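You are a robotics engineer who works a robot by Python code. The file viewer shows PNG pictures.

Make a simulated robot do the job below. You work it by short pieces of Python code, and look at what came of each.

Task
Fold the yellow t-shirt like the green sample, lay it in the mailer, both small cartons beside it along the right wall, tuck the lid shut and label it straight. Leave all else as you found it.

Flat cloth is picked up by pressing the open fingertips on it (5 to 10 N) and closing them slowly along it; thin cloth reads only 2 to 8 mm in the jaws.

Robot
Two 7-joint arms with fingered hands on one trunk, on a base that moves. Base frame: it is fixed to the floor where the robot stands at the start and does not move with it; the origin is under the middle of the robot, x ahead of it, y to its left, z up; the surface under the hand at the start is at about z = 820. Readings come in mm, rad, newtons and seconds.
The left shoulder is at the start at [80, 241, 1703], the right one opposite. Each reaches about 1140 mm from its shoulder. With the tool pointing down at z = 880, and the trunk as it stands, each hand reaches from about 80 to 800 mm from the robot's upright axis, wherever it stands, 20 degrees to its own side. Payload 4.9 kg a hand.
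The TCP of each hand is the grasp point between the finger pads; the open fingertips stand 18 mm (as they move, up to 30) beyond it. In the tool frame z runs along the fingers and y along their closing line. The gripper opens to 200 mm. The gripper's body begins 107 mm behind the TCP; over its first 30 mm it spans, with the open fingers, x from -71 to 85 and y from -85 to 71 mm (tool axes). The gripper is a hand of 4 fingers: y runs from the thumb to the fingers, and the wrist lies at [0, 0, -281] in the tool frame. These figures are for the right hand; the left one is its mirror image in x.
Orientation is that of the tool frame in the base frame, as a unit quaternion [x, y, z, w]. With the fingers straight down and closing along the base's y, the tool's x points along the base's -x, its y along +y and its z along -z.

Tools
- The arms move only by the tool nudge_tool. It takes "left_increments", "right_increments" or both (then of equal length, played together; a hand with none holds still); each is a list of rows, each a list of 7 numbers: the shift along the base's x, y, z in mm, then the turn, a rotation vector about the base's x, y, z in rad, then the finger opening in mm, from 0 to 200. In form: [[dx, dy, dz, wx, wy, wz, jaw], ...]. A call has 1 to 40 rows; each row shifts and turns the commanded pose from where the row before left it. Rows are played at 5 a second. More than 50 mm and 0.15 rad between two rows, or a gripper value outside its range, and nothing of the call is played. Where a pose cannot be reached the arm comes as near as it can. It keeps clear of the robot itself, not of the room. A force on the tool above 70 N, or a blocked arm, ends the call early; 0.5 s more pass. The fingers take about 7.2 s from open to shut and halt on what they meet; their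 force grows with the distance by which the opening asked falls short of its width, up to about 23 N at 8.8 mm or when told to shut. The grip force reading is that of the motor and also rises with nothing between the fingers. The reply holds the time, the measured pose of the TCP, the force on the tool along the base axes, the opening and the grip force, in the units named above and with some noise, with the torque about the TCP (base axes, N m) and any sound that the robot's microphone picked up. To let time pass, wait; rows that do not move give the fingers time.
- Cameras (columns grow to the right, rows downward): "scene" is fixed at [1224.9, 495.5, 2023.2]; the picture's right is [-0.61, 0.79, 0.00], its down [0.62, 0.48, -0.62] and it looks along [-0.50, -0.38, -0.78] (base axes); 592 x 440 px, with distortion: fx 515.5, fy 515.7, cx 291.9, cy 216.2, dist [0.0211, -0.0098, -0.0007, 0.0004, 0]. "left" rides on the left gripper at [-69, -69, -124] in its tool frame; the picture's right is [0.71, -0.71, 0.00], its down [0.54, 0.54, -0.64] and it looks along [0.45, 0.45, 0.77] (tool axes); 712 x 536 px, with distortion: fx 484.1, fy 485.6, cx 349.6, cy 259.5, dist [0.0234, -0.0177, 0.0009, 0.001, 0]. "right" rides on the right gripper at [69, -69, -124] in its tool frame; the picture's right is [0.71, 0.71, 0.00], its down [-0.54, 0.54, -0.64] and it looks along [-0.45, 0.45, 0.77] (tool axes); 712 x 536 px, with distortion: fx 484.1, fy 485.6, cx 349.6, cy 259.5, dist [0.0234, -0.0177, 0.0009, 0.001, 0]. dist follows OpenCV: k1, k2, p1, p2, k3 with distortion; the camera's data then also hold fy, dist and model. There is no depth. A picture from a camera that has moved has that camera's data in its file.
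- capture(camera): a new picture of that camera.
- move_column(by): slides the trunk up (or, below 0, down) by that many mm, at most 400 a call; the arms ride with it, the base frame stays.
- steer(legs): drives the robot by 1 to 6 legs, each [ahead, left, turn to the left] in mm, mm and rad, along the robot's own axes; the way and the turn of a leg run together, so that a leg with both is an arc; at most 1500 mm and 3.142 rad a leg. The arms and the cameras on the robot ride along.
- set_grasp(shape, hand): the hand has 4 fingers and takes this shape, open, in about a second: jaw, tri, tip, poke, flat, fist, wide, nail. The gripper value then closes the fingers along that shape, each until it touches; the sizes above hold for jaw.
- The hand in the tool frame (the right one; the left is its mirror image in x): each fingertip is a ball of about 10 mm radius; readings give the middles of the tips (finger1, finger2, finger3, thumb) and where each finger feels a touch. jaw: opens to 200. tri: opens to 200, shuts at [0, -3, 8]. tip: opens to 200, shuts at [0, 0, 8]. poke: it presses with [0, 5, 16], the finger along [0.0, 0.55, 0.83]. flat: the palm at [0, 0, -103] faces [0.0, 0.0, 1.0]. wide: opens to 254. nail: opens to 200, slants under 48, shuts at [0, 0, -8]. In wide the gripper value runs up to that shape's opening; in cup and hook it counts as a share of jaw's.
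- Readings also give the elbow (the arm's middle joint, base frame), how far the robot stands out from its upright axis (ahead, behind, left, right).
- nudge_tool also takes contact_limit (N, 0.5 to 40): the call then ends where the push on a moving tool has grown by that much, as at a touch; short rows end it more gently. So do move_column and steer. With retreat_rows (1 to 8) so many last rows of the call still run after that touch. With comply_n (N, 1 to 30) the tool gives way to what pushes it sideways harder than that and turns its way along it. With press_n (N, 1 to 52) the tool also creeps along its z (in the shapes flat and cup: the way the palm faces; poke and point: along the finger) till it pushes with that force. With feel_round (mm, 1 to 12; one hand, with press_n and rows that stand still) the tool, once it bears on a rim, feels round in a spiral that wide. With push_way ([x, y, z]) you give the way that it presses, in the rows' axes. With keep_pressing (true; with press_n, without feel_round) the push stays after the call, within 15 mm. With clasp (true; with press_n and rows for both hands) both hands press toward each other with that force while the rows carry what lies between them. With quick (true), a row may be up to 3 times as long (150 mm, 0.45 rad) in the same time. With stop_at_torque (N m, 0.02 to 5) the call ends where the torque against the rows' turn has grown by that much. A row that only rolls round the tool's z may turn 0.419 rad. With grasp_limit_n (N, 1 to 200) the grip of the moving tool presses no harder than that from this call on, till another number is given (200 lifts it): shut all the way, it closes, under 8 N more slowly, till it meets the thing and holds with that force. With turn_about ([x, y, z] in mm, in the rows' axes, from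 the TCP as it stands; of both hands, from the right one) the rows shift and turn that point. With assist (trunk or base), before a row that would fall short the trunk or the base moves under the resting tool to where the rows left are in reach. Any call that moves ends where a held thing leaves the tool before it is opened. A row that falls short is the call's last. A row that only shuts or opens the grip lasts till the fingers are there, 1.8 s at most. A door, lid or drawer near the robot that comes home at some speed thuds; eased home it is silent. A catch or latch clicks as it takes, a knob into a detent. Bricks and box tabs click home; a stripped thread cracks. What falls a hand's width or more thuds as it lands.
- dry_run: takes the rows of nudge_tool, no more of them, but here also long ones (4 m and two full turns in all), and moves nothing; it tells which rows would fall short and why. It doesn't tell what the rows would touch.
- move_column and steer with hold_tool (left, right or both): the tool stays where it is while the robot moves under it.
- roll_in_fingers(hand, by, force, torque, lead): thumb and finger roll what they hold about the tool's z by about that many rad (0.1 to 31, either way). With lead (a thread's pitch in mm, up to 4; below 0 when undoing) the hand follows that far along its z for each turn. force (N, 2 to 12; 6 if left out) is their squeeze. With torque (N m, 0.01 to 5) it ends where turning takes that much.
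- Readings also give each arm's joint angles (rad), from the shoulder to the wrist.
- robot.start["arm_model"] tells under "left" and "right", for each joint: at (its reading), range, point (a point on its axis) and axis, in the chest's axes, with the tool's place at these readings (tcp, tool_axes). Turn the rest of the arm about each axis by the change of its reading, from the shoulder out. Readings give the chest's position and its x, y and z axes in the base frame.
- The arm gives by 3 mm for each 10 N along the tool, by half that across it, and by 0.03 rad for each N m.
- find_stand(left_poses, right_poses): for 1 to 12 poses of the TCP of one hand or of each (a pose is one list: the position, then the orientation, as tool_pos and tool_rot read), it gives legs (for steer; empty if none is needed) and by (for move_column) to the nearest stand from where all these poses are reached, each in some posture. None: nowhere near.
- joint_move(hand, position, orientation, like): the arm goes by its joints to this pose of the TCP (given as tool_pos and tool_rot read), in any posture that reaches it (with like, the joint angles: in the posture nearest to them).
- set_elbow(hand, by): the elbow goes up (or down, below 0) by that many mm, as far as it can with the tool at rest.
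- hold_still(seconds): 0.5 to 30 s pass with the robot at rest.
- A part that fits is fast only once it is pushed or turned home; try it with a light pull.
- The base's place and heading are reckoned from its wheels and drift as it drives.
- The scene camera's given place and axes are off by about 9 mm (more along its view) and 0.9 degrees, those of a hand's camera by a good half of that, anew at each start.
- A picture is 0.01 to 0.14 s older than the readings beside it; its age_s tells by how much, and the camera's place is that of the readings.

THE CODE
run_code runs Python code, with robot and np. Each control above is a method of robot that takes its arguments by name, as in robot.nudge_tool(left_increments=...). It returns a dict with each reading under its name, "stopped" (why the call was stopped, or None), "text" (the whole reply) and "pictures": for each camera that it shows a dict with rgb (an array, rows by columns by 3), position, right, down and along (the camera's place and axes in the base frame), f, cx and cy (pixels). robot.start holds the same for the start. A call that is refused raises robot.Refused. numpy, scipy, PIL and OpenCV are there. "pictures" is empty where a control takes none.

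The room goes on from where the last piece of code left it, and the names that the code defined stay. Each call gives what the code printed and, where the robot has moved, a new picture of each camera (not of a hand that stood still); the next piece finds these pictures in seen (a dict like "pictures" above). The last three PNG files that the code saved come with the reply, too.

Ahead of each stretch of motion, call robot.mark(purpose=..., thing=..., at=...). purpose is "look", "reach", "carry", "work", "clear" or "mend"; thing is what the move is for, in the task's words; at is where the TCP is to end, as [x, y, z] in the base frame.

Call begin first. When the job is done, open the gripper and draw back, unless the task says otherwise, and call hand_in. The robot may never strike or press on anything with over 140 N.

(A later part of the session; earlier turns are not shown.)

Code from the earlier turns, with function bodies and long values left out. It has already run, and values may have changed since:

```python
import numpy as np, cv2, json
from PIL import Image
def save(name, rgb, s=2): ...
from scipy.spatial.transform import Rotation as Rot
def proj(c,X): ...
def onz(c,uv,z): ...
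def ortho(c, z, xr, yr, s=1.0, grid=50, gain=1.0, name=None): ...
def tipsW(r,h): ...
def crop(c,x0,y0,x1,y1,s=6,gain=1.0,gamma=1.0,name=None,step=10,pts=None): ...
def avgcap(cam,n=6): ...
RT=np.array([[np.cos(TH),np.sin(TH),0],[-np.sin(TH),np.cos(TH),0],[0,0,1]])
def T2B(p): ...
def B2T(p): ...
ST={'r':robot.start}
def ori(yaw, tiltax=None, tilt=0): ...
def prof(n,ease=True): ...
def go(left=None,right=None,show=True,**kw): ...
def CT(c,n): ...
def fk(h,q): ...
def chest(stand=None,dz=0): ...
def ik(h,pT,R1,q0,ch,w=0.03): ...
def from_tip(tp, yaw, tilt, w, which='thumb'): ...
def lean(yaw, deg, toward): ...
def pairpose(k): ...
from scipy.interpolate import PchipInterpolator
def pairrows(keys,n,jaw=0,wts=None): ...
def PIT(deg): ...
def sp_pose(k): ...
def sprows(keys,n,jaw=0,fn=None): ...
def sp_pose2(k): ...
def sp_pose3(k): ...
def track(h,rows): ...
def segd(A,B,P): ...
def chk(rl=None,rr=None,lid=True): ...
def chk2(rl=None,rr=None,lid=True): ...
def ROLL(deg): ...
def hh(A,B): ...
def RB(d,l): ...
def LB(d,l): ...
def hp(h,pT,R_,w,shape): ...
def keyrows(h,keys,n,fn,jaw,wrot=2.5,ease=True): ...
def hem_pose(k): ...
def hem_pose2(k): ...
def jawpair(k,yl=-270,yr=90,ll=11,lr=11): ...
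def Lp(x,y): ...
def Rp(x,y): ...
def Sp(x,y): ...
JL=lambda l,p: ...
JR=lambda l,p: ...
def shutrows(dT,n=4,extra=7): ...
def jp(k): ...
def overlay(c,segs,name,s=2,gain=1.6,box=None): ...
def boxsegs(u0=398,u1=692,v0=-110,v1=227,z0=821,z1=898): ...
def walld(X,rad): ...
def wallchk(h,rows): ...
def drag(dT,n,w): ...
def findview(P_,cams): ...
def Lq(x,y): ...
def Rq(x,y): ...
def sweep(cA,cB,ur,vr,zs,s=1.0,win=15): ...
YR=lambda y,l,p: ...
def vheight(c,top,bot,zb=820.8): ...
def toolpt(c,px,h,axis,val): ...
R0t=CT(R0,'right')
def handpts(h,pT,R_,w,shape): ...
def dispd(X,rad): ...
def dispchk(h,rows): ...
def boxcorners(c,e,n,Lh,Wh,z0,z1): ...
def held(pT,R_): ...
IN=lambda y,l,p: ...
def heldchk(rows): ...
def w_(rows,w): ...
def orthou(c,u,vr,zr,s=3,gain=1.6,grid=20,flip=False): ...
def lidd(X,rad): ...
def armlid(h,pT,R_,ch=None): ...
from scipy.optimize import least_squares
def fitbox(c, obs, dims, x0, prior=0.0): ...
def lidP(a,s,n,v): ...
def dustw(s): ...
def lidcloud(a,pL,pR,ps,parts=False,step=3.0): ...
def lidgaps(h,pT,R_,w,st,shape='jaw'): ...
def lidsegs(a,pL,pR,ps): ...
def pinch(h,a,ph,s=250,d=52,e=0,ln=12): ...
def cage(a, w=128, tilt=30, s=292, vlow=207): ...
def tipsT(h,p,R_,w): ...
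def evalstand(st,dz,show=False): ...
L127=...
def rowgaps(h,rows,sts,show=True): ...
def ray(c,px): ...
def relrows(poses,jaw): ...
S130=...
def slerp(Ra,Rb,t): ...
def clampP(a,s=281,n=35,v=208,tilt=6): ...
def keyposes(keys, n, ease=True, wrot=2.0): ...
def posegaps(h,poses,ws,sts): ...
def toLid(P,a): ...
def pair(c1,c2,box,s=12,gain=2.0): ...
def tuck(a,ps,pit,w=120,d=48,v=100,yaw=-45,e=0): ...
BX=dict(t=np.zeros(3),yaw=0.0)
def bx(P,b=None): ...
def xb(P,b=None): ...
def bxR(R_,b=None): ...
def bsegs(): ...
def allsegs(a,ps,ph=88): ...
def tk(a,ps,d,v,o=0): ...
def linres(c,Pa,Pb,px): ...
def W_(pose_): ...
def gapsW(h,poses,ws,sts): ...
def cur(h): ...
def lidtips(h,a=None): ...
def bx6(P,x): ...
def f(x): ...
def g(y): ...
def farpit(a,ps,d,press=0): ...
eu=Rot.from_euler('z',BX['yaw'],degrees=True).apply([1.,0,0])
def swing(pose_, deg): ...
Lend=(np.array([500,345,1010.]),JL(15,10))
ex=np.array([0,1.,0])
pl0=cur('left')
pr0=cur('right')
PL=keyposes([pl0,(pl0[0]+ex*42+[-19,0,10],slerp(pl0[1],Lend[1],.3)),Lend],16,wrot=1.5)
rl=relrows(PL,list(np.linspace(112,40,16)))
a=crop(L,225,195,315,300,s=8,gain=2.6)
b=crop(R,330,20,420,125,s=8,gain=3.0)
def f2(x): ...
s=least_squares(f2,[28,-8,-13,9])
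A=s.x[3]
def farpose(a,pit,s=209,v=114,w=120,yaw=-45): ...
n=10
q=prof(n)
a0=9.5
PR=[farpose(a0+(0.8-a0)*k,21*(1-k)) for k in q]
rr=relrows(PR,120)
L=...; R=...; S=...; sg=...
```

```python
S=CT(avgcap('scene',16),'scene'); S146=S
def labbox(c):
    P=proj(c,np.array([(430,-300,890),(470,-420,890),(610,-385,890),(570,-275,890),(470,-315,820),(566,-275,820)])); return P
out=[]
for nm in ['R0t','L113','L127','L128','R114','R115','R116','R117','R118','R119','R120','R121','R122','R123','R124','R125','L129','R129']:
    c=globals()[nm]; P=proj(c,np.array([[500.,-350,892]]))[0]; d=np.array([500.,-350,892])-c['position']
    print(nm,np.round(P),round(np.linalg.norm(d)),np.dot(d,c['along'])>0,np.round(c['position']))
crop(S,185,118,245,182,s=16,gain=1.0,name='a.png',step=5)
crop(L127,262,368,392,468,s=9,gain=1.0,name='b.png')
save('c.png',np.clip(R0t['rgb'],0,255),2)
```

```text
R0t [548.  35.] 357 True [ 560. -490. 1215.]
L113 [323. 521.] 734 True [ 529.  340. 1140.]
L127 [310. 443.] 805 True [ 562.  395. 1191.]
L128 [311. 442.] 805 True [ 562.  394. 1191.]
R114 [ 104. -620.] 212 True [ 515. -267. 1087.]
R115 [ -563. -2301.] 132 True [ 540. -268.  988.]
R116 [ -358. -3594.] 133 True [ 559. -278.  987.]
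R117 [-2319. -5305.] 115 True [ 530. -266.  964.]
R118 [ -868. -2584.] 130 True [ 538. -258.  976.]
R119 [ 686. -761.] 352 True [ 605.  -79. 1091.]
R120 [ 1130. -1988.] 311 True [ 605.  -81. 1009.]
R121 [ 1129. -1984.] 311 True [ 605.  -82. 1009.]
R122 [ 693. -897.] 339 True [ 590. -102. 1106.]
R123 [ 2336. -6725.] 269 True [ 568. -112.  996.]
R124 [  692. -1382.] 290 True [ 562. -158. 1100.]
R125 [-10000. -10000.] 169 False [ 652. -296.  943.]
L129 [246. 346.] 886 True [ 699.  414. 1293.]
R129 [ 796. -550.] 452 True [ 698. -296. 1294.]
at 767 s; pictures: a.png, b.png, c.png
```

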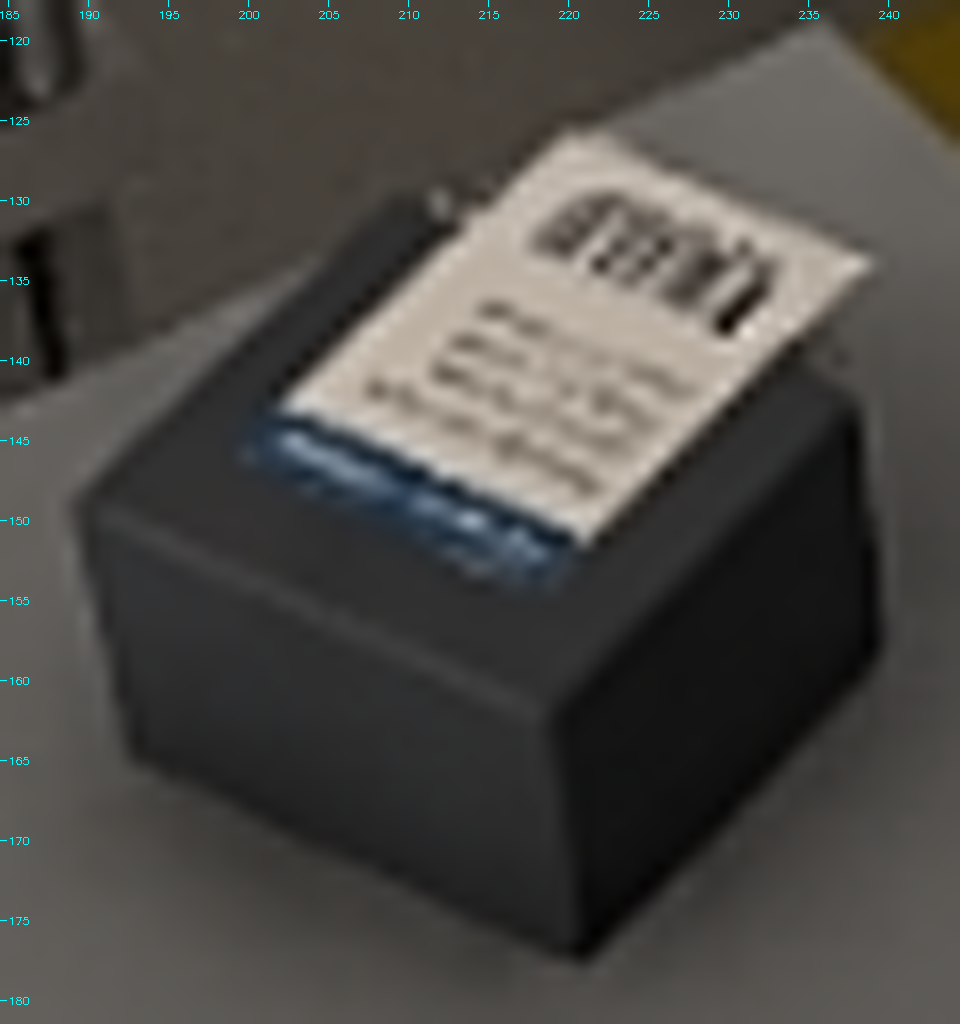

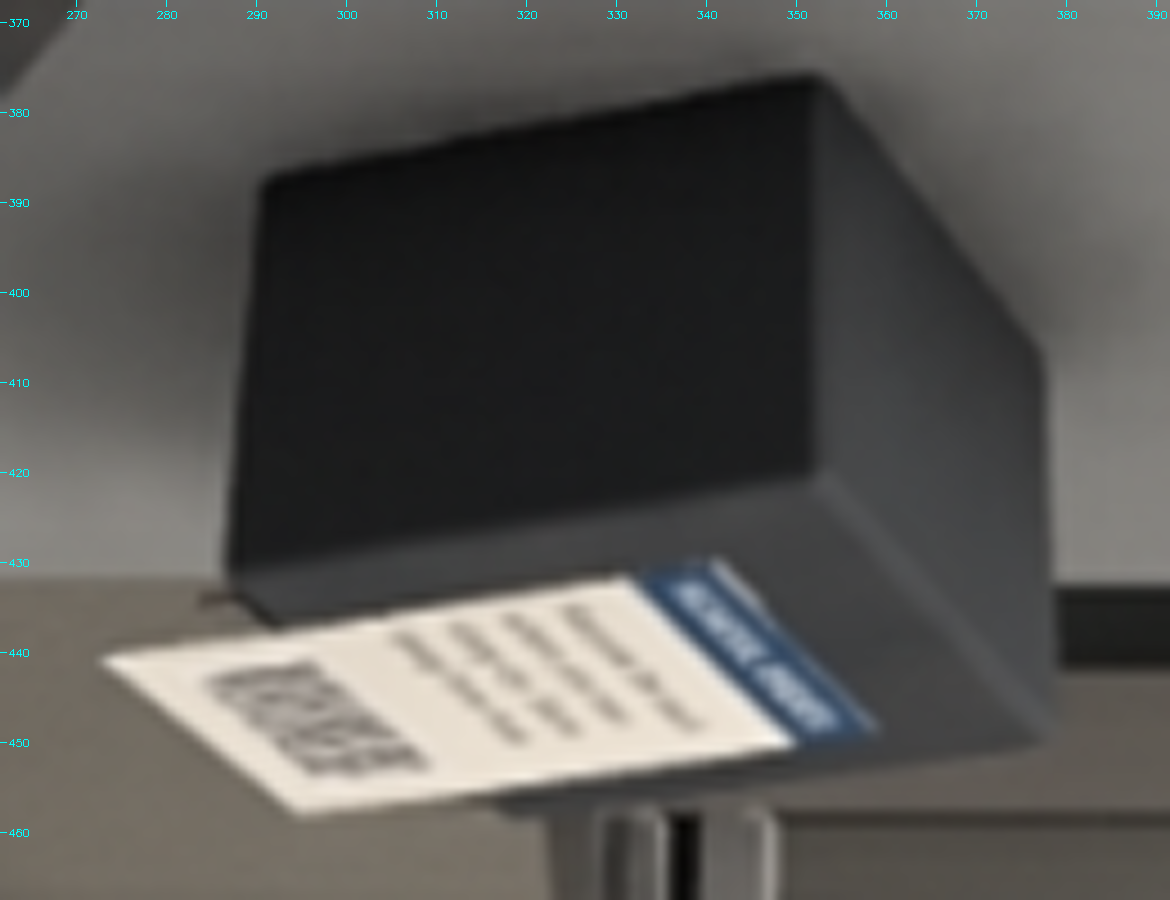

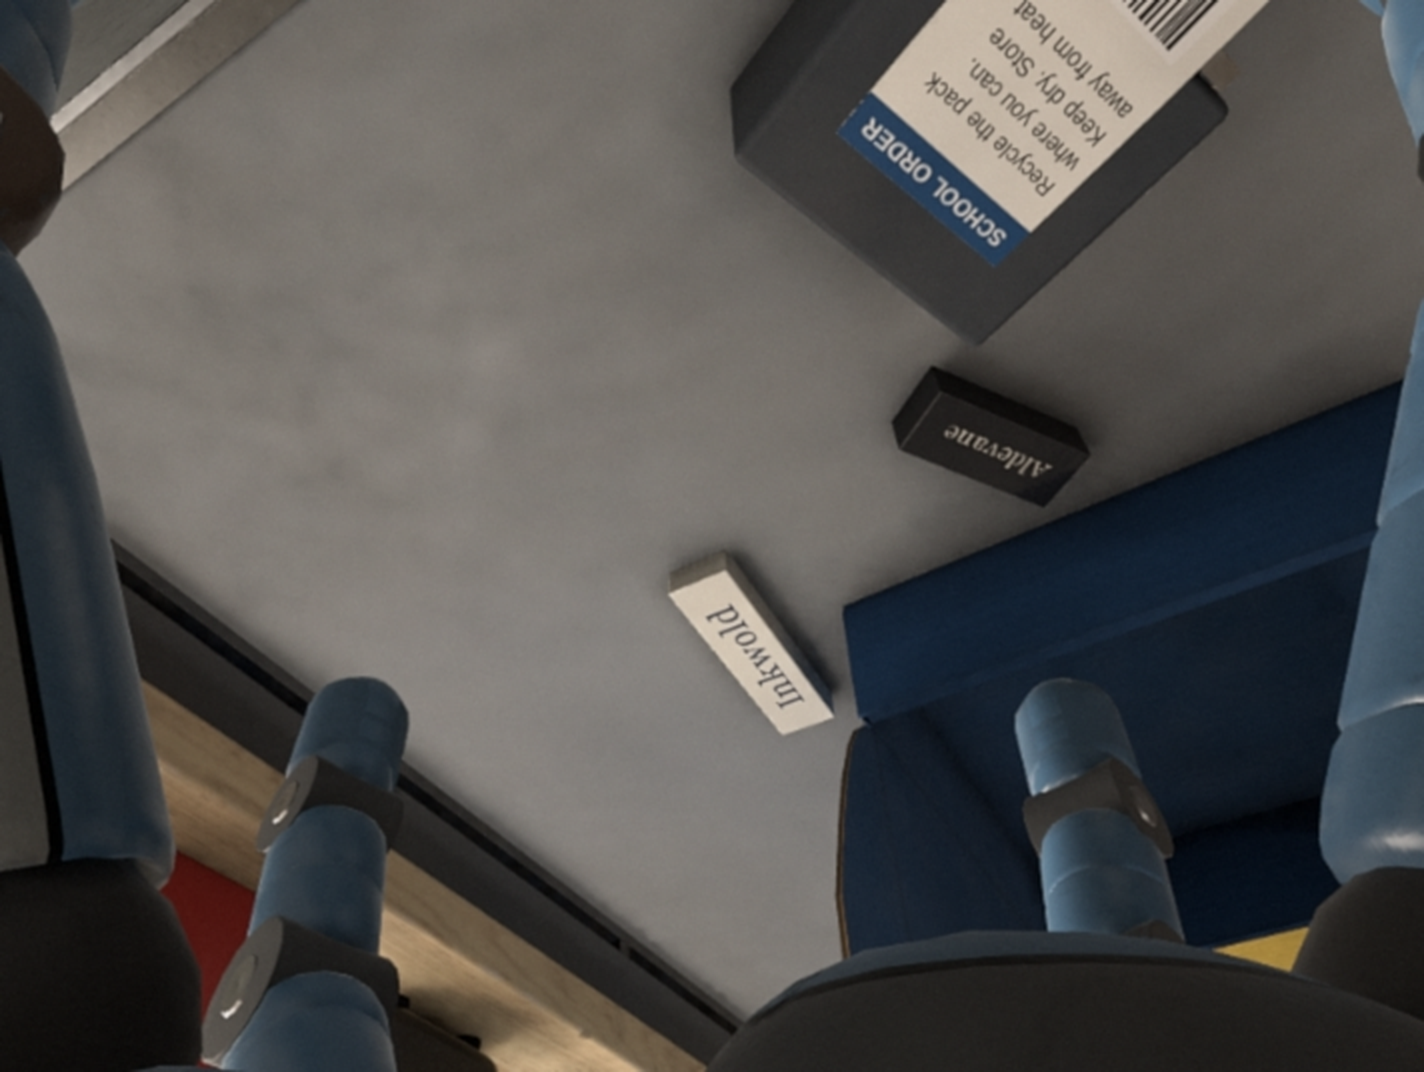

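```python
def trin(obs):
    Am=np.zeros((3,3)); b=np.zeros(3)
    for c,px in obs:
        d=ray(c,px)[0]; o=np.array(c['position'],float); M=np.eye(3)-np.outer(d,d); Am+=M; b+=M@o
    P=np.linalg.solve(Am,b); return P,[np.round(proj(c,P[None])[0]-px,1).tolist() for c,px in obs]
LC={}
for nm,obs in (('nearL',[(S,(239,133.7)),(L127,(272.5,441))]),('nearR',[(S,(220.7,125.5)),(L127,(294.7,458))]),('farL',[(S,(218.5,154.5)),(L127,(341.5,429.5)),(R0t,(497.5,133))]),('farR',[(S,(199,145.7)),(L127,(359.5,448.5)),(R0t,(419,66))]),
  ('disp farL top',[(S,(219,162)),(L127,(352.5,420.5)),(R0t,(488.5,172))]),('disp nearL top',[(S,(238,142.5)),(L127,(286.5,431)),(R0t,(614,56))]),('peel edge',[(L127,(283.5,434.5)),(R0t,(619,36))])):
    P,e=trin(obs); LC[nm]=P; print(nm,np.round(P,1),e)
for z in (890,893,896): print(z,[np.round(onz(L127,px,z)[0],1).tolist() for px in ((272.5,441),(294.7,458),(341.5,429.5),(359.5,448.5))],[np.round(onz(R0t,px,z)[0],1).tolist() for px in ((497.5,133),(419,66),(634,0),(472,0))])
ortho(R0t,891,(440,630),(-440,-260),s=5,grid=20,gain=1.3,name='a.png')
```

```text
nearL [ 441.1 -350.3  890. ] [[-0.0, 0.1], [-0.2, 0.1]]
nearR [ 468.8 -420.1  890.4] [[-0.2, 0.4], [-0.8, 0.6]]
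farL [ 548.9 -304.4  892.3] [[0.1, 0.5], [-0.0, 1.1], [0.5, -1.0]]
farR [ 576.8 -375.9  892.5] [[0.4, 0.6], [0.1, 1.3], [-0.4, -1.4]]
disp farL top [ 565.1 -276.6  890.8] [[-0.0, 0.5], [0.1, 1.0], [1.1, -1.0]]
disp nearL top [ 466.9 -315.3  890.1] [[0.3, 0.3], [0.3, 0.8], [0.1, -1.1]]
peel edge [ 461.3 -325.5  889.8] [[0.3, -0.1], [0.7, -0.3]]
890 [[441.5, -349.7, 890.0], [470.2, -418.8, 890.0], [548.9, -306.0, 890.0], [576.6, -377.1, 890.0]] [[549.4, -302.6, 890.0], [577.0, -374.1, 890.0], [449.8, -342.2, 890.0], [532.9, -392.6, 890.0]]
893 [[442.7, -342.3, 893.0], [471.1, -410.7, 893.0], [549.0, -299.0, 893.0], [576.5, -369.4, 893.0]] [[549.5, -304.3, 893.0], [576.9, -375.1, 893.0], [450.8, -343.6, 893.0], [533.1, -393.5, 893.0]]
896 [[443.9, -334.8, 896.0], [472.0, -402.6, 896.0], [549.1, -292.0, 896.0], [576.4, -361.7, 896.0]] [[549.6, -306.0, 896.0], [576.7, -376.2, 896.0], [451.8, -344.9, 896.0], [533.4, -394.4, 896.0]]
at 767 s; pictures: a.png
```

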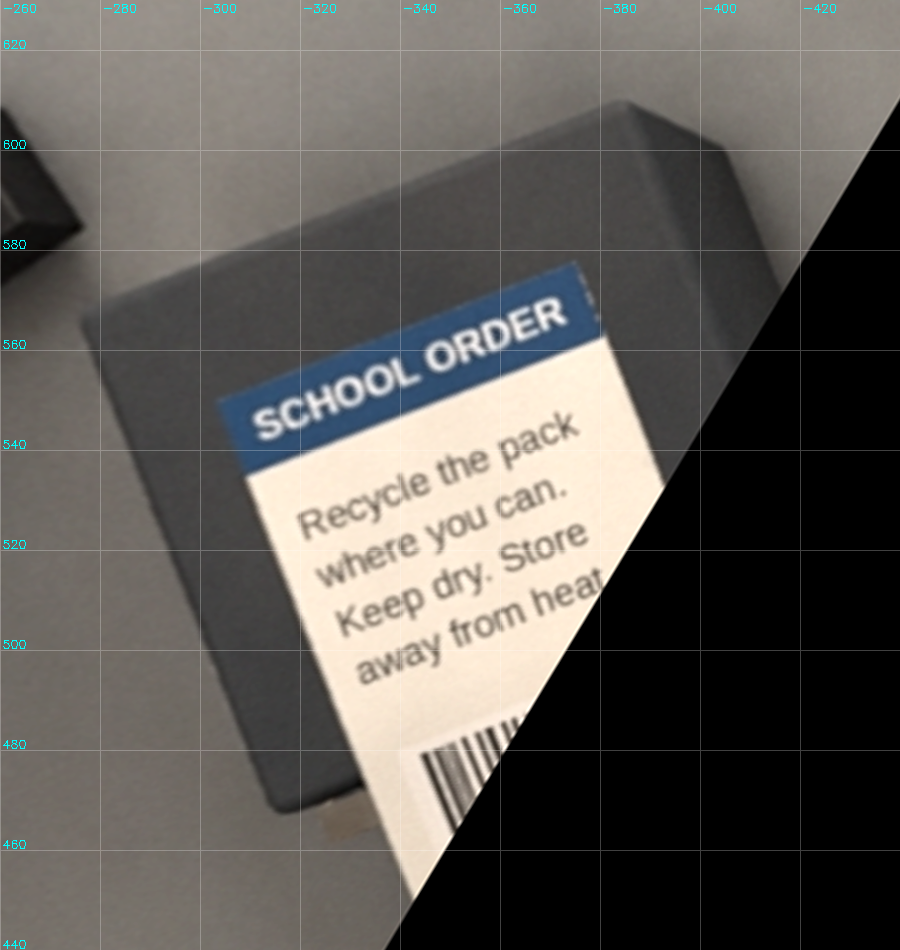

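```python
LE=np.array([np.cos(np.radians(21.5)),np.sin(np.radians(21.5)),0]); LN=np.array([455.5,-381.6,890.7])
GP=lambda g,p,y: Rot.from_euler('z',g,degrees=True)*PIT(p)*ori(y)
def labpin(back,th=12,y=135,dz=0):
    R_=GP(21.5,90-th,y); return LN+LE*(12.5-back)+[0,0,dz]-7*(R_.apply([0,0,1.])@RT),R_
def simpath(h,keys,fn,n=30,ch=None,q0=None,show=True):
    K=np.array(keys,float); dd=np.r_[0,np.cumsum(np.sqrt((np.diff(K[:,:3],axis=0)**2).sum(1)+((2.5*np.diff(K[:,3:],axis=0))**2).sum(1))+1e-3)]
    ks=PchipInterpolator(dd,K)(prof(n)*dd[-1])[1:]; q=np.array(ST['r'][h+'_joint angles']) if q0 is None else q0; ch=ch or chest(); me=0
    for i,k in enumerate(ks):
        q,e,E,W=ik(h,k[:3],fn(*k[3:]),q,ch); me=max(me,e)
        if show and (i%6==5 or i==n-1): print('  ',np.round(k),e,np.round(E),np.round(W),np.round(q,2))
    return q,me
pc=cur('right')[0]; pp=labpin(55)[0]; pg=labpin(0)[0]
plc=bx(np.array([492,57,925.]))
for y1 in (135,-225,45,-135):
    print('yaw',y1)
    f_=lambda t: -45+(y1+45)*t
    q,me=simpath('right',[(*pc,-13.7,0,-45),(462,110,985,-10,5,f_(.1)),(420,-120,1010,5,40,f_(.55)),(385,-370,950,19,72,f_(.95)),(*pp,21.5,78,y1),(*pg,21.5,78,y1)],GP,n=24)
    q,me2=simpath('right',[(*pg,21.5,78,y1),(440,-380,950,21.5,78,y1),(460,-150,990,5,70,y1),(*plc,-13.7,62,y1)],GP,n=12,q0=q)
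    print(me,me2)
```

```text
yaw 135
   [ 449.   48. 1000.   -5.   16.    1.] 0.0 [ 371. -255. 1547.] [ 372.   54. 1270.] [ 0.27  1.66 -2.3   1.93  1.03 -0.94  0.4 ]
   [ 417. -137. 1010.    6.   42.   59.] 0.0 [ 248. -478. 1479.] [ 229. -157. 1217.] [ 0.84  1.52 -2.51  2.28 -0.01 -1.16 -0.56]
   [ 388. -326.  973.   16.   65.  113.] 0.4 [-139. -565. 1343.] [ 143. -397. 1090.] [ 1.81  1.2  -2.51  1.97 -1.24 -0.33 -1.42]
   [ 461. -380.  892.   22.   78.  135.] 0.0 [ -60. -525. 1266.] [ 205. -480.  950.] [ 1.62  1.   -2.42  1.37 -2.35 -0.6  -0.69]
   [ 456. -186.  989.    8.   71.  135.] 0.0 [ -32. -520. 1262.] [ 192. -222. 1079.] [ 1.54  0.99 -2.5   2.02 -0.9  -0.8  -2.15]
   [518.  58. 925. -14.  62. 135.] 0.0 [ -29. -161. 1088.] [ 277.  117. 1057.] [ 1.17  0.06 -1.91  1.62 -0.94 -1.07 -2.68]
5.5 0.2
yaw -225
   [ 449.   48. 1000.   -5.   16.  -91.] 0.0 [ 354. -306. 1476.] [ 372.   54. 1270.] [ 0.4   1.49 -2.13  1.93  0.96 -1.14  1.87]
   [ 417. -137. 1010.    6.   42. -149.] 0.0 [ 139. -530. 1375.] [ 229. -157. 1217.] [ 1.13  1.27 -2.35  2.28  0.01 -1.16  2.64]
   [ 388. -326.  973.   16.   65. -203.] 53.2 [-133. -560. 1331.] [ 194. -414. 1122.] [ 1.81  1.16 -2.35  1.96 -0.05 -0.14  2.94]
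   [ 461. -380.  892.   22.   78. -225.] 0.0 [ -57. -527. 1269.] [ 205. -480.  951.] [ 1.62  1.   -2.43  1.37  0.82  0.61  2.44]
   [ 456. -186.  989.    8.   71. -225.] 0.0 [ -32. -520. 1262.] [ 192. -222. 1079.] [ 1.54  0.99 -2.5   2.02  2.24  0.8   0.99]
   [ 518.   58.  925.  -14.   62. -225.] 0.0 [ -29. -161. 1088.] [ 277.  117. 1057.] [ 1.17  0.06 -1.91  1.62  2.2   1.07  0.46]
53.2 0.2
yaw 45
   [ 448.   45. 1001.   -5.   16.  -22.] 0.0 [ 368. -270. 1532.] [ 370.   51. 1270.] [ 0.31  1.62 -2.27  1.94  1.01 -0.99  0.77]
   [ 415. -149. 1009.    7.   44.    9.] 0.0 [ 222. -500. 1465.] [ 222. -171. 1212.] [ 0.91  1.49 -2.51  2.28 -0.08 -1.14  0.26]
   [ 387. -337.  968.   17.   67.   36.] 2.7 [-139. -566. 1343.] [ 142. -413. 1079.] [ 1.81  1.2  -2.51  1.93 -1.45 -0.33  0.15]
   [ 461. -380.  892.   22.   78.   45.] 0.0 [ -60. -526. 1267.] [ 205. -480.  950.] [ 1.62  1.   -2.42  1.37 -2.34 -0.61  0.88]
   [ 456. -186.  989.    8.   71.   45.] 0.0 [ -32. -520. 1262.] [ 192. -222. 1079.] [ 1.54  0.99 -2.5   2.02 -0.9  -0.8  -0.58]
   [518.  58. 925. -14.  62.  45.] 0.0 [ -29. -161. 1088.] [ 277.  117. 1057.] [ 1.17  0.06 -1.91  1.62 -0.94 -1.07 -1.11]
5.7 0.2
yaw -135
   [ 448.   45. 1001.   -5.   16.  -68.] 0.0 [ 359. -297. 1496.] [ 370.   51. 1270.] [ 0.38  1.54 -2.18  1.94  0.97 -1.09  1.51]
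   [ 415. -149. 1009.    7.   44.  -99.] 0.0 [ 193. -518. 1438.] [ 222. -171. 1212.] [ 0.99  1.42 -2.46  2.28 -0.07 -1.14  2.02]
   [ 387. -337.  968.   17.   67. -126.] 3.2 [-139. -565. 1343.] [ 142. -412. 1080.] [ 1.81  1.2  -2.51  1.93 -1.43 -0.33  2.94]
   [ 461. -380.  892.   22.   78. -135.] 81.4 [-118. -506. 1246.] [ 219. -413. 1024.] [ 1.81  0.93 -2.31  1.68 -1.43 -0.14  2.94]
   [ 456. -186.  989.    8.   71. -135.] 0.0 [ -58. -509. 1246.] [ 192. -222. 1079.] [ 1.61  0.94 -2.48  2.02 -0.89 -0.73  2.49]
   [ 518.   58.  925.  -14.   62. -135.] 0.0 [ -34. -155. 1087.] [ 277.  117. 1057.] [ 1.36  0.04 -2.08  1.62 -0.95 -1.05  2.01]
92.8 76.5
at 767 s; pictures: none, as the robot has not moved
```

```python
keys=[(*pc,-13.7,0,-45),(466,120,965,-12,2,-38),(462,-20,1000,-4,14,15),(440,-230,1000,8,38,78),(400,-370,950,18,64,122),(*pp,21.5,78,135)]
q,me=simpath('right',keys,GP,n=36); print(me)
rr=keyrows('right',keys,36,GP,list(np.linspace(118,32,30))+[32]*6)
print(chk2(None,rr,lid=False)); dispchk('right',rr)
long=keyrows('right',keys,14,GP,32)
P_=[(pp,GP(21.5,78,135)),labpin(0),(np.array([440,-380,950.]),GP(21.5,78,135)),(np.array([470,-150,985.]),GP(5,68,135)),(plc+[0,0,20],GP(-13.7,68,135)),(plc,GP(-13.7,60,135))]
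t=robot.dry_run(right_increments=long+relrows(P_,32)); print(t['text'])
```

```text
[465.  85. 985.  -9.   6. -22.] 0.0 [ 372. -244. 1502.] [ 438.   90. 1264.] [ 0.25  1.55 -2.18  1.71  1.34 -0.98  0.55]
   [ 462.  -28. 1000.   -4.   15.   18.] 0.0 [ 356. -306. 1573.] [ 390.  -23. 1272.] [ 0.39  1.72 -2.38  1.96  1.03 -0.82  0.03]
   [ 453. -137. 1000.    2.   26.   51.] 0.0 [ 313. -398. 1578.] [ 329. -142. 1252.] [ 0.61  1.74 -2.51  2.13  0.49 -0.83 -0.38]
   [ 437. -245.  999.    9.   40.   82.] 0.0 [ 162. -550. 1508.] [ 258. -273. 1214.] [ 1.09  1.58 -2.51  2.18 -0.05 -0.81 -1.13]
   [ 404. -348.  966.   16.   58.  114.] 0.0 [ -88. -588. 1384.] [ 175. -413. 1115.] [ 1.68  1.3  -2.48  1.97 -0.87 -0.34 -1.63]
   [ 410. -400.  892.   21.   78.  135.] 0.0 [ -90. -537. 1284.] [ 154. -500.  950.] [ 1.7   1.05 -2.51  1.41 -2.34 -0.67 -0.69]
0.2
right n 36 elbow v -598 -203 end [ -90. -537. 1284.] lid 224 err 0.2 step 21 0.142
hand-hand 103 at 0 hand-lid {'left': 144, 'right': 138} lowest {'left': 985, 'right': 846}
True
right dispenser gap 22 at 35
every row is in reach
right fingertips at the last pose, as now bent (base frame): [[521.0, -127.0, 958.0], [479.0, -104.0, 873.0], [524.0, -18.0, 872.0], [566.0, -39.0, 958.0]]
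at 767 s; pictures: scene
```

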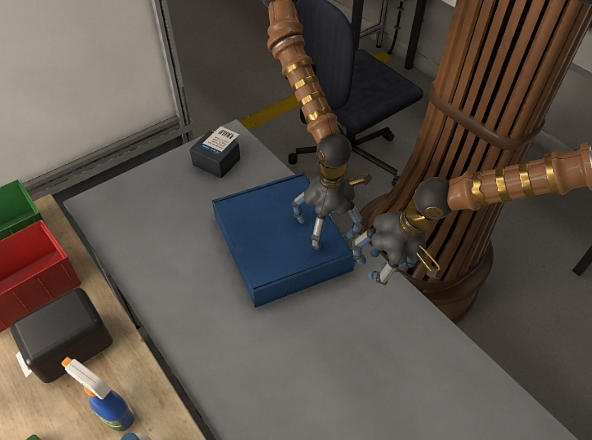

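```python
for px,zs in (((335,107),(520,560,600)),((352,55),(750,800,850)),((286,50),(600,700,800)),((421,93),(450,480)),((352,123),(450,480)),((345,160),(60,100)),((300,105),(380,420))):
    print(px,[np.round(onz(S,px,z)[0]).tolist() for z in zs])
crop(S130,270,0,440,180,s=6,gain=2.0,name='a.png',step=20)
Wp=np.array([t[3] for t in track('right',rr)]); print(np.round(Wp[[20,25,30,35]]))
```

```text
(335, 107) [[-212.0, -596.0, 520.0], [-178.0, -560.0, 560.0], [-144.0, -524.0, 600.0]]
(352, 55) [[-299.0, -608.0, 750.0], [-246.0, -554.0, 800.0], [-192.0, -501.0, 850.0]]
(286, 50) [[-233.0, -996.0, 600.0], [-142.0, -873.0, 700.0], [-51.0, -750.0, 800.0]]
(421, 93) [[-673.0, -483.0, 450.0], [-640.0, -459.0, 480.0]]
(352, 123) [[-259.0, -523.0, 450.0], [-234.0, -499.0, 480.0]]
(345, 160) [[-356.0, -639.0, 60.0], [-327.0, -610.0, 100.0]]
(300, 105) [[-201.0, -841.0, 380.0], [-171.0, -802.0, 420.0]]
[[ 294. -207. 1236.]
 [ 230. -320. 1190.]
 [ 165. -434. 1092.]
 [ 154. -500.  951.]]
at 767 s; pictures: a.png
```

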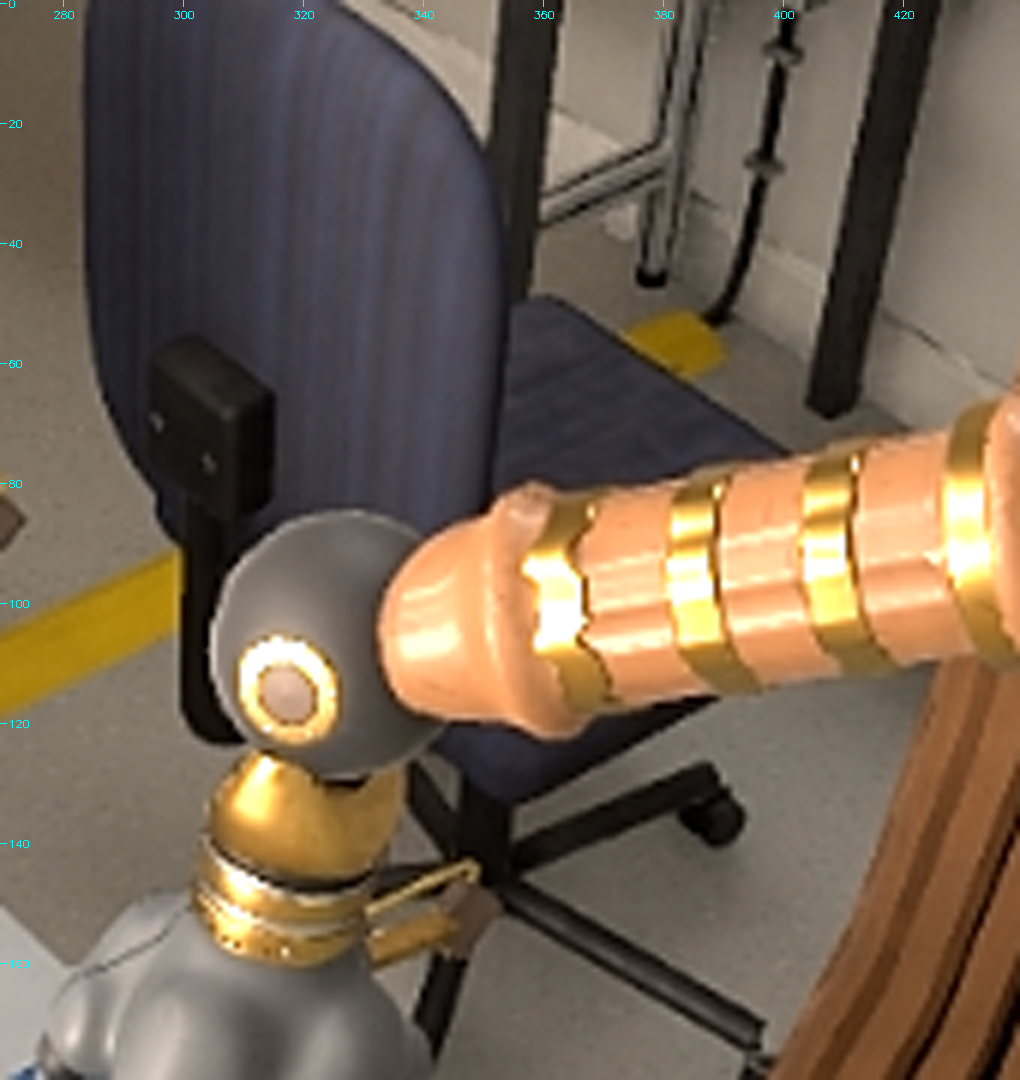

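```python
robot.mark(purpose='reach',thing='label',at=[float(x) for x in T2B(labpin(0)[0])])
keys[-1]=(*labpin(50)[0]+[0,0,3],21.5,78,135)
rr=keyrows('right',keys,36,GP,list(np.linspace(118,34,30))+[34]*6)
if chk2(None,rr,lid=False):
    r=go(None,rr)
    print([l for l in r['text'].split('\n') if 'joint angles' in l])
    R=CT(avgcap('right',8),'right'); L=CT(avgcap('left',6),'left'); S=CT(avgcap('scene',8),'scene'); R147=R; L147=L; S147=S
    LW=np.array([-LE[1],LE[0],0]); LCOR=[LN+LW*38.3,LN-LW*38.3,LN-LW*38.3+LE*116,LN+LW*38.3+LE*116]
    overlay(R,[(LCOR[i],LCOR[(i+1)%4]) for i in range(4)],'a.png',2,1.2); overlay(L,allsegs(0,90,90)[:4]+[(bx(p),bx(q)) for p,q in bsegs()],'b.png',2,1.8); crop(S,190,110,390,320,s=5,gain=1.6,name='c.png',step=20)
```

```text
right n 36 elbow v -598 -203 end [ -86. -539. 1286.] lid 224 err 0.2 step 21 0.142
hand-hand 103 at 0 hand-lid {'left': 144, 'right': 138} lowest {'left': 985, 'right': 848}
t 775.3 stopped None
["right joints allow a turn about the tool's z of: [3.665, -2.443]", 'stops so far: 2']
left T [ 499.8  343.1 1011.5] F [-0.9  0.8  1.5] w 40.0 gf 0.1 elb [ 212.3  661.4 1516. ]
right T [ 413.6 -399.2  889.4] F [-0.4 -3.1 -1.3] w 34.3 gf 0.1 elb [ -73.1 -545.5 1289. ]
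['left_joint angles: [0.962, 1.585, -2.182, 1.84, -1.703, 0.67, 1.663]', 'right_joint angles: [1.644, 1.072, -2.552, 1.403, -2.22, -0.733, -0.775]']
at 775 s; pictures: scene, right, a.png, b.png, c.png
```

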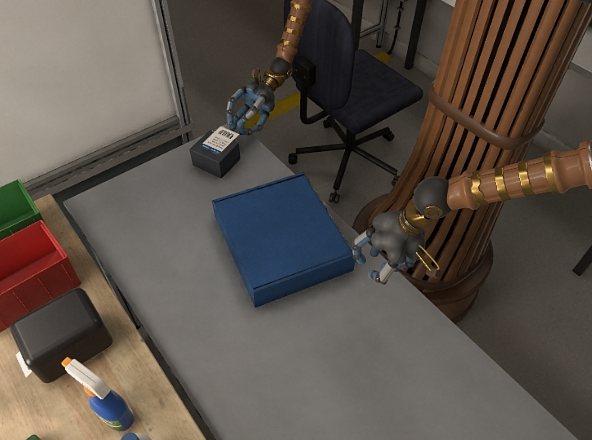

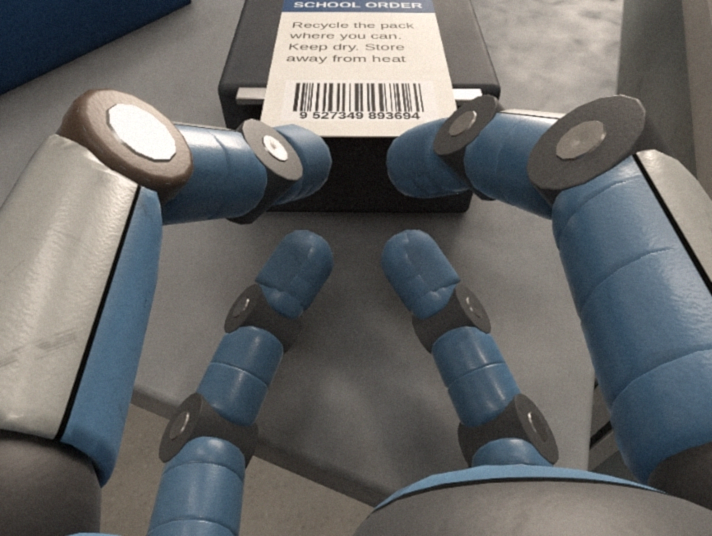

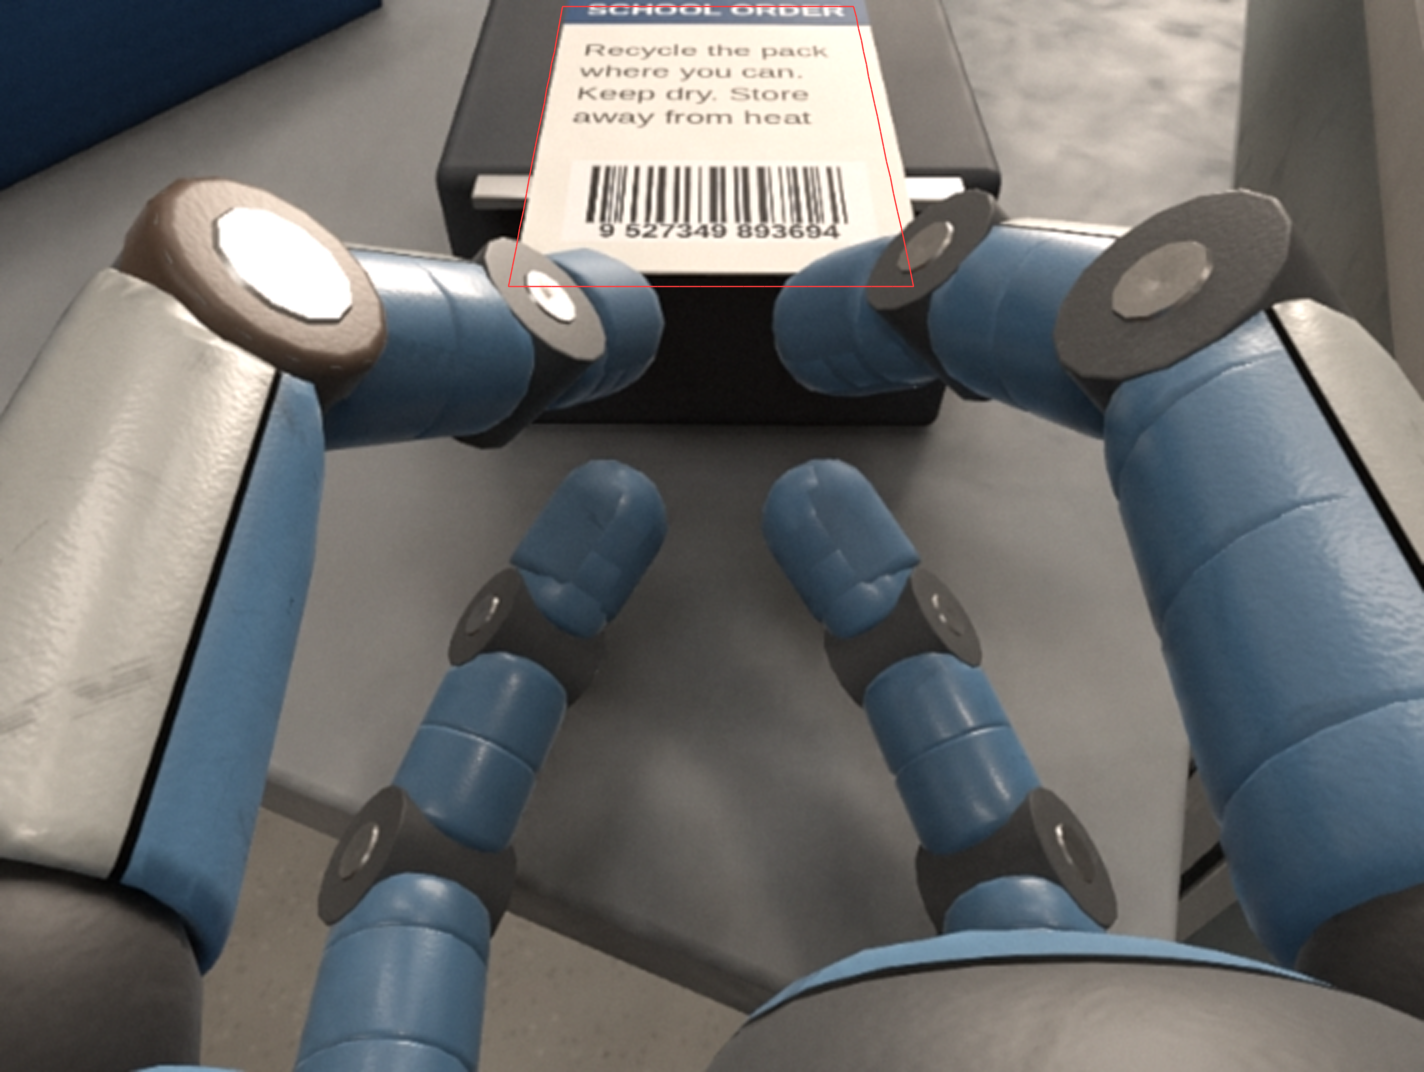

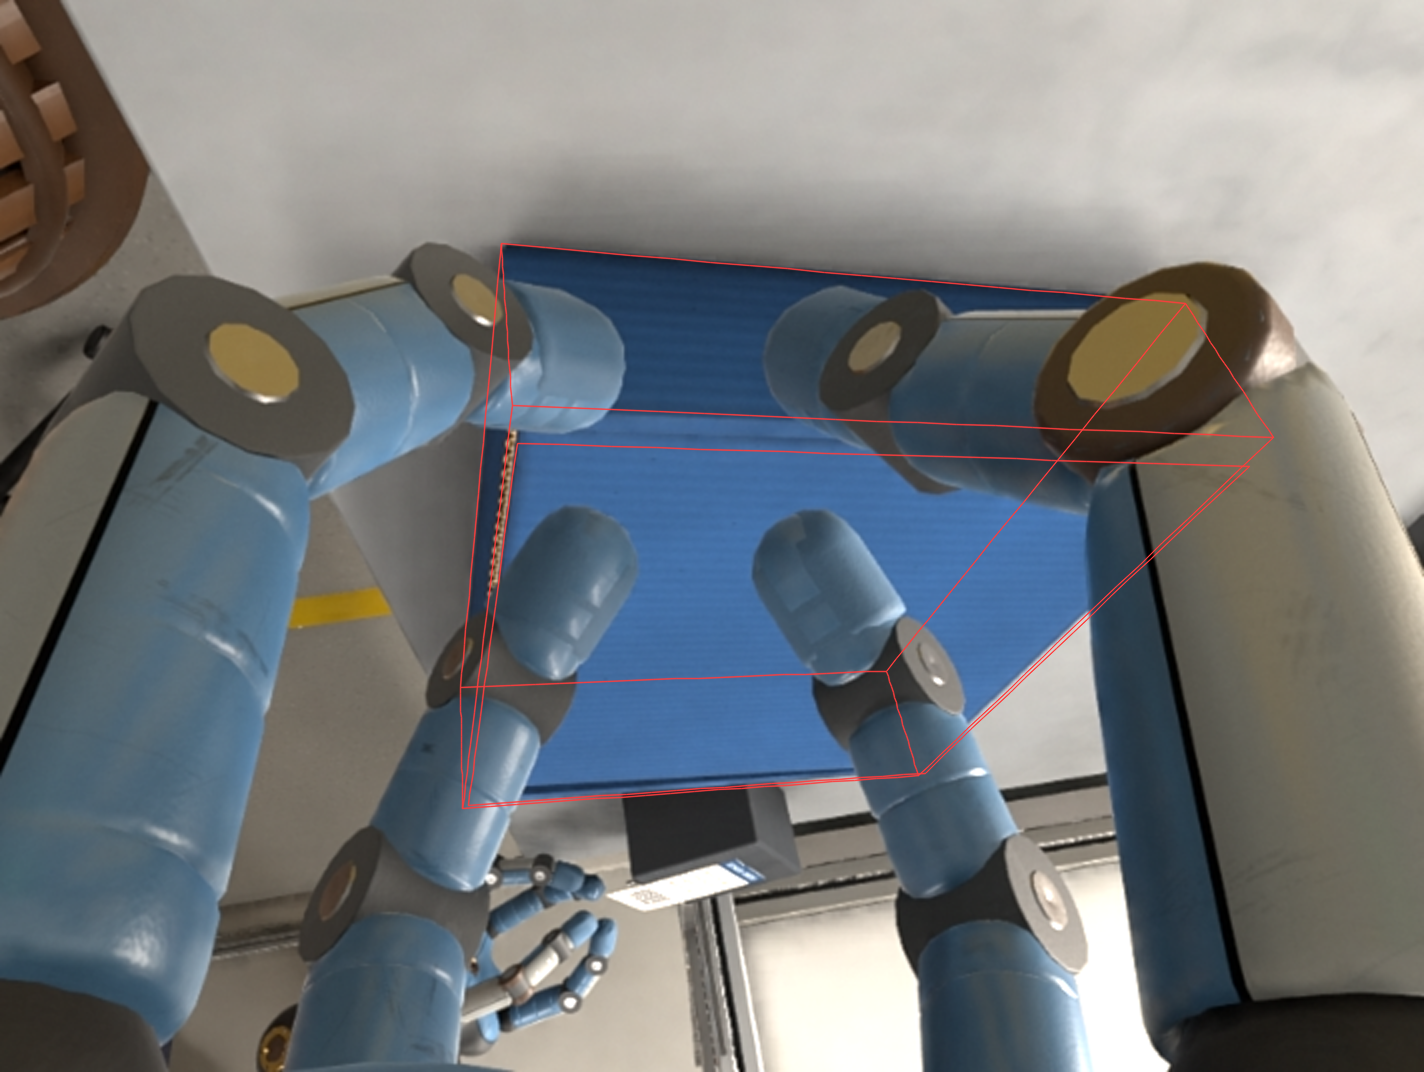

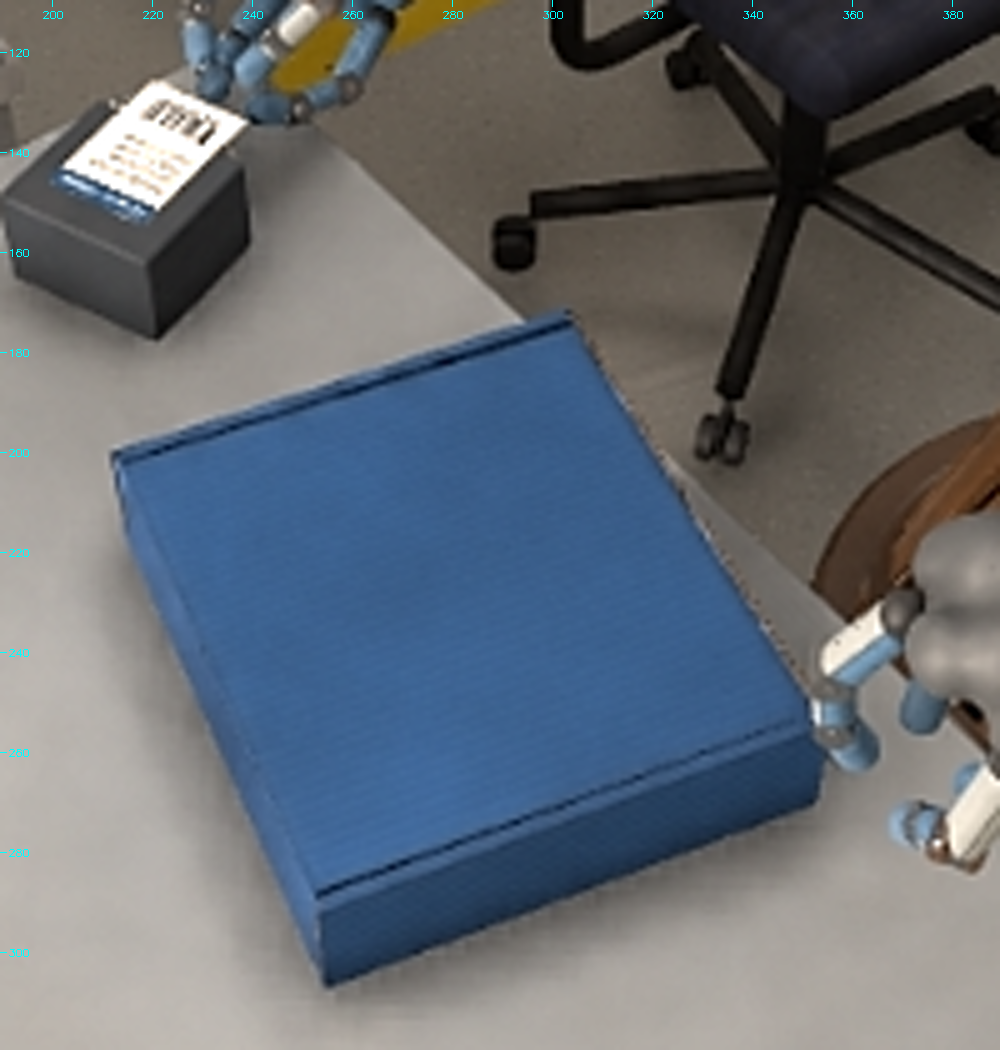

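```python
def edgepts(c,p0,p1,n=12,half=5,sign=None):
    # strongest grey edge across the segment p0-p1 (pixels), subpixel
    g=np.asarray(c['rgb'],float).mean(2).astype(np.float32); p0,p1=np.array(p0,float),np.array(p1,float); d=(p1-p0)/np.linalg.norm(p1-p0); nn=np.array([-d[1],d[0]]); out=[]
    ts=np.arange(-half,half+.01,.25)
    for k in np.linspace(0,1,n):
        P=p0+(p1-p0)*k; pr_=np.mean([cv2.remap(g,(P[0]+a*d[0]+ts*nn[0]).astype(np.float32)[None],(P[1]+a*d[1]+ts*nn[1]).astype(np.float32)[None],cv2.INTER_CUBIC)[0] for a in (-1,0,1)],0)
        gr=np.gradient(pr_); gr=np.abs(gr) if sign is None else gr*sign; i=int(np.argmax(gr)); lo,hi=max(0,i-4),min(len(ts),i+5); w=np.maximum(gr[lo:hi],0); out.append(P+nn*(ts[lo:hi]@w/w.sum()))
    return np.array(out)
eL=edgepts(R,(279,16),(267,82)); eR=edgepts(R,(437,16),(451,82)); eN=edgepts(R,(330,137),(392,137))
def labcor(x,W=76.5,Ln=116):
    e=np.array([np.cos(np.radians(x[3])),np.sin(np.radians(x[3])),0]); w=np.array([-e[1],e[0],0]); N=np.array(x[:3]); up=np.array([0,0,x[4] if len(x)>4 else 0])
    return [N+w*W/2,N-w*W/2,N-w*W/2+e*Ln+up,N+w*W/2+e*Ln+up]
def f3(x):
    C=labcor(x[:5],x[5],x[6]); r=[linres(R,C[0],C[3],p) for p in eL[::3]]+[linres(R,C[1],C[2],p) for p in eR[::3]]+[linres(R,C[0],C[1],p) for p in eN[::3]]
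    for c,P,px,w in ((L127,C[0],(272.5,441),1),(L127,C[1],(294.7,458),1),(L127,C[3],(341.5,429.5),1),(L127,C[2],(359.5,448.5),1),(R0t,C[3],(497.5,133),.5),(R0t,C[2],(419,66),.5),(S146,C[0],(239,133.7),1),(S146,C[1],(220.7,125.5),1)):
        r+=list(w*(proj(c,P[None])[0]-px))
    return np.array(r)
s=least_squares(f3,[*LN,21.5,0,76.5,116]); print(np.round(s.x,1),np.round(s.fun,1))
crop(L,270,415,400,490,s=9,gain=1.5,name='a.png',pts=np.vstack([proj(L,np.array(labcor(s.x[:5],s.x[5],s.x[6]))),proj(L,B2T(tipsW(ST['r'],'right')))]))
print(np.round(B2T(tipsW(ST['r'],'right')),1))
for px in ((237,104),(482,99)): print([np.round((onz(R,px,z)[0]-s.x[:3])@LE,1) for z in (884,887,890)])
```

```text
[ 457.4 -382.7  892.7   21.4   -1.1   77.9  114. ] [-0.3 -0.3 -0.   0.1 -0.3 -0.4 -0.3 -0.3  0.   0.1  0.2  0.2  0.6  0.9
  0.7  1.7  0.3  0.7  0.7  1.1 -0.3 -0.8 -1.5 -1.5  0.   0.4 -0.8  0.4]
[[ 431.  -411.9  905.4]
 [ 424.5 -415.   869.9]
 [ 410.5 -380.3  869.2]
 [ 416.7 -378.2  905.4]]
[np.float64(33.6), np.float64(29.1), np.float64(24.6)]
[np.float64(37.6), np.float64(33.1), np.float64(28.5)]
at 775 s; pictures: a.png
```

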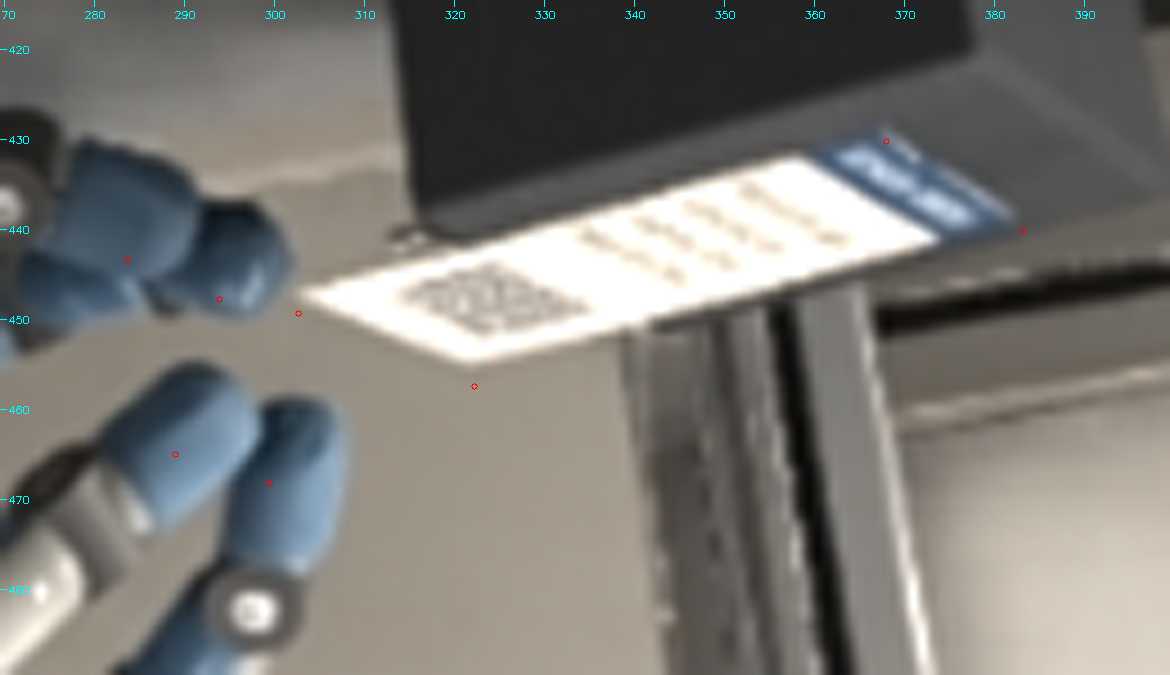

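```python
LN=np.array([457.4,-382.7,892.5]); pg=labpin(0); p0=cur('right')
PR=keyposes([p0,(labpin(25)[0]+[0,0,-0.5],pg[1]),pg],8)
rr=relrows(PR,[34,34,34,34,34,31,28,25])+[[0,0,0,0,0,0,0]]*2
r=go(None,rr,grasp_limit_n=14)
print(np.round(B2T(tipsW(ST['r'],'right')),1)); print([l for l in r['text'].split('\n') if 'touch' in l or 'torque' in l])
R=CT(avgcap('right',8),'right'); L=CT(avgcap('left',6),'left'); R148=R; L148=L
C=labcor(s.x[:5],s.x[5],s.x[6]); overlay(R,[(C[i],C[(i+1)%4]) for i in range(4)],'a.png',2,1.2); crop(L,270,415,400,490,s=9,gain=1.5,name='b.png')
```

```text
t 778.2 stopped None
["right joints allow a turn about the tool's z of: [3.84, -2.618]", 'stops so far: 2']
left T [ 499.8  343.2 1011.5] F [-0.9  0.9  1.4] w 40.0 gf 0.0 elb [ 212.3  661.4 1516. ]
right T [ 462.8 -380.2  894.5] F [-1.2 -3.3 -0.3] w 24.4 gf 14.0 elb [ -42.8 -539.1 1282. ]
[[ 470.5 -385.1  903.2]
 [ 466.8 -387.2  887. ]
 [ 460.7 -372.2  887.2]
 [ 465.7 -369.2  902.6]]
['left_torque: [-0.07, -0.17, -0.02]', 'right_torque: [0.25, -0.42, 0.17]', 'right_touch: [[7.4, 2.0, 9.5], [1.5, 5.5, 1.1], -, [-2.3, -8.0, 3.9]]']
at 778 s; pictures: scene, right, a.png, b.png
```

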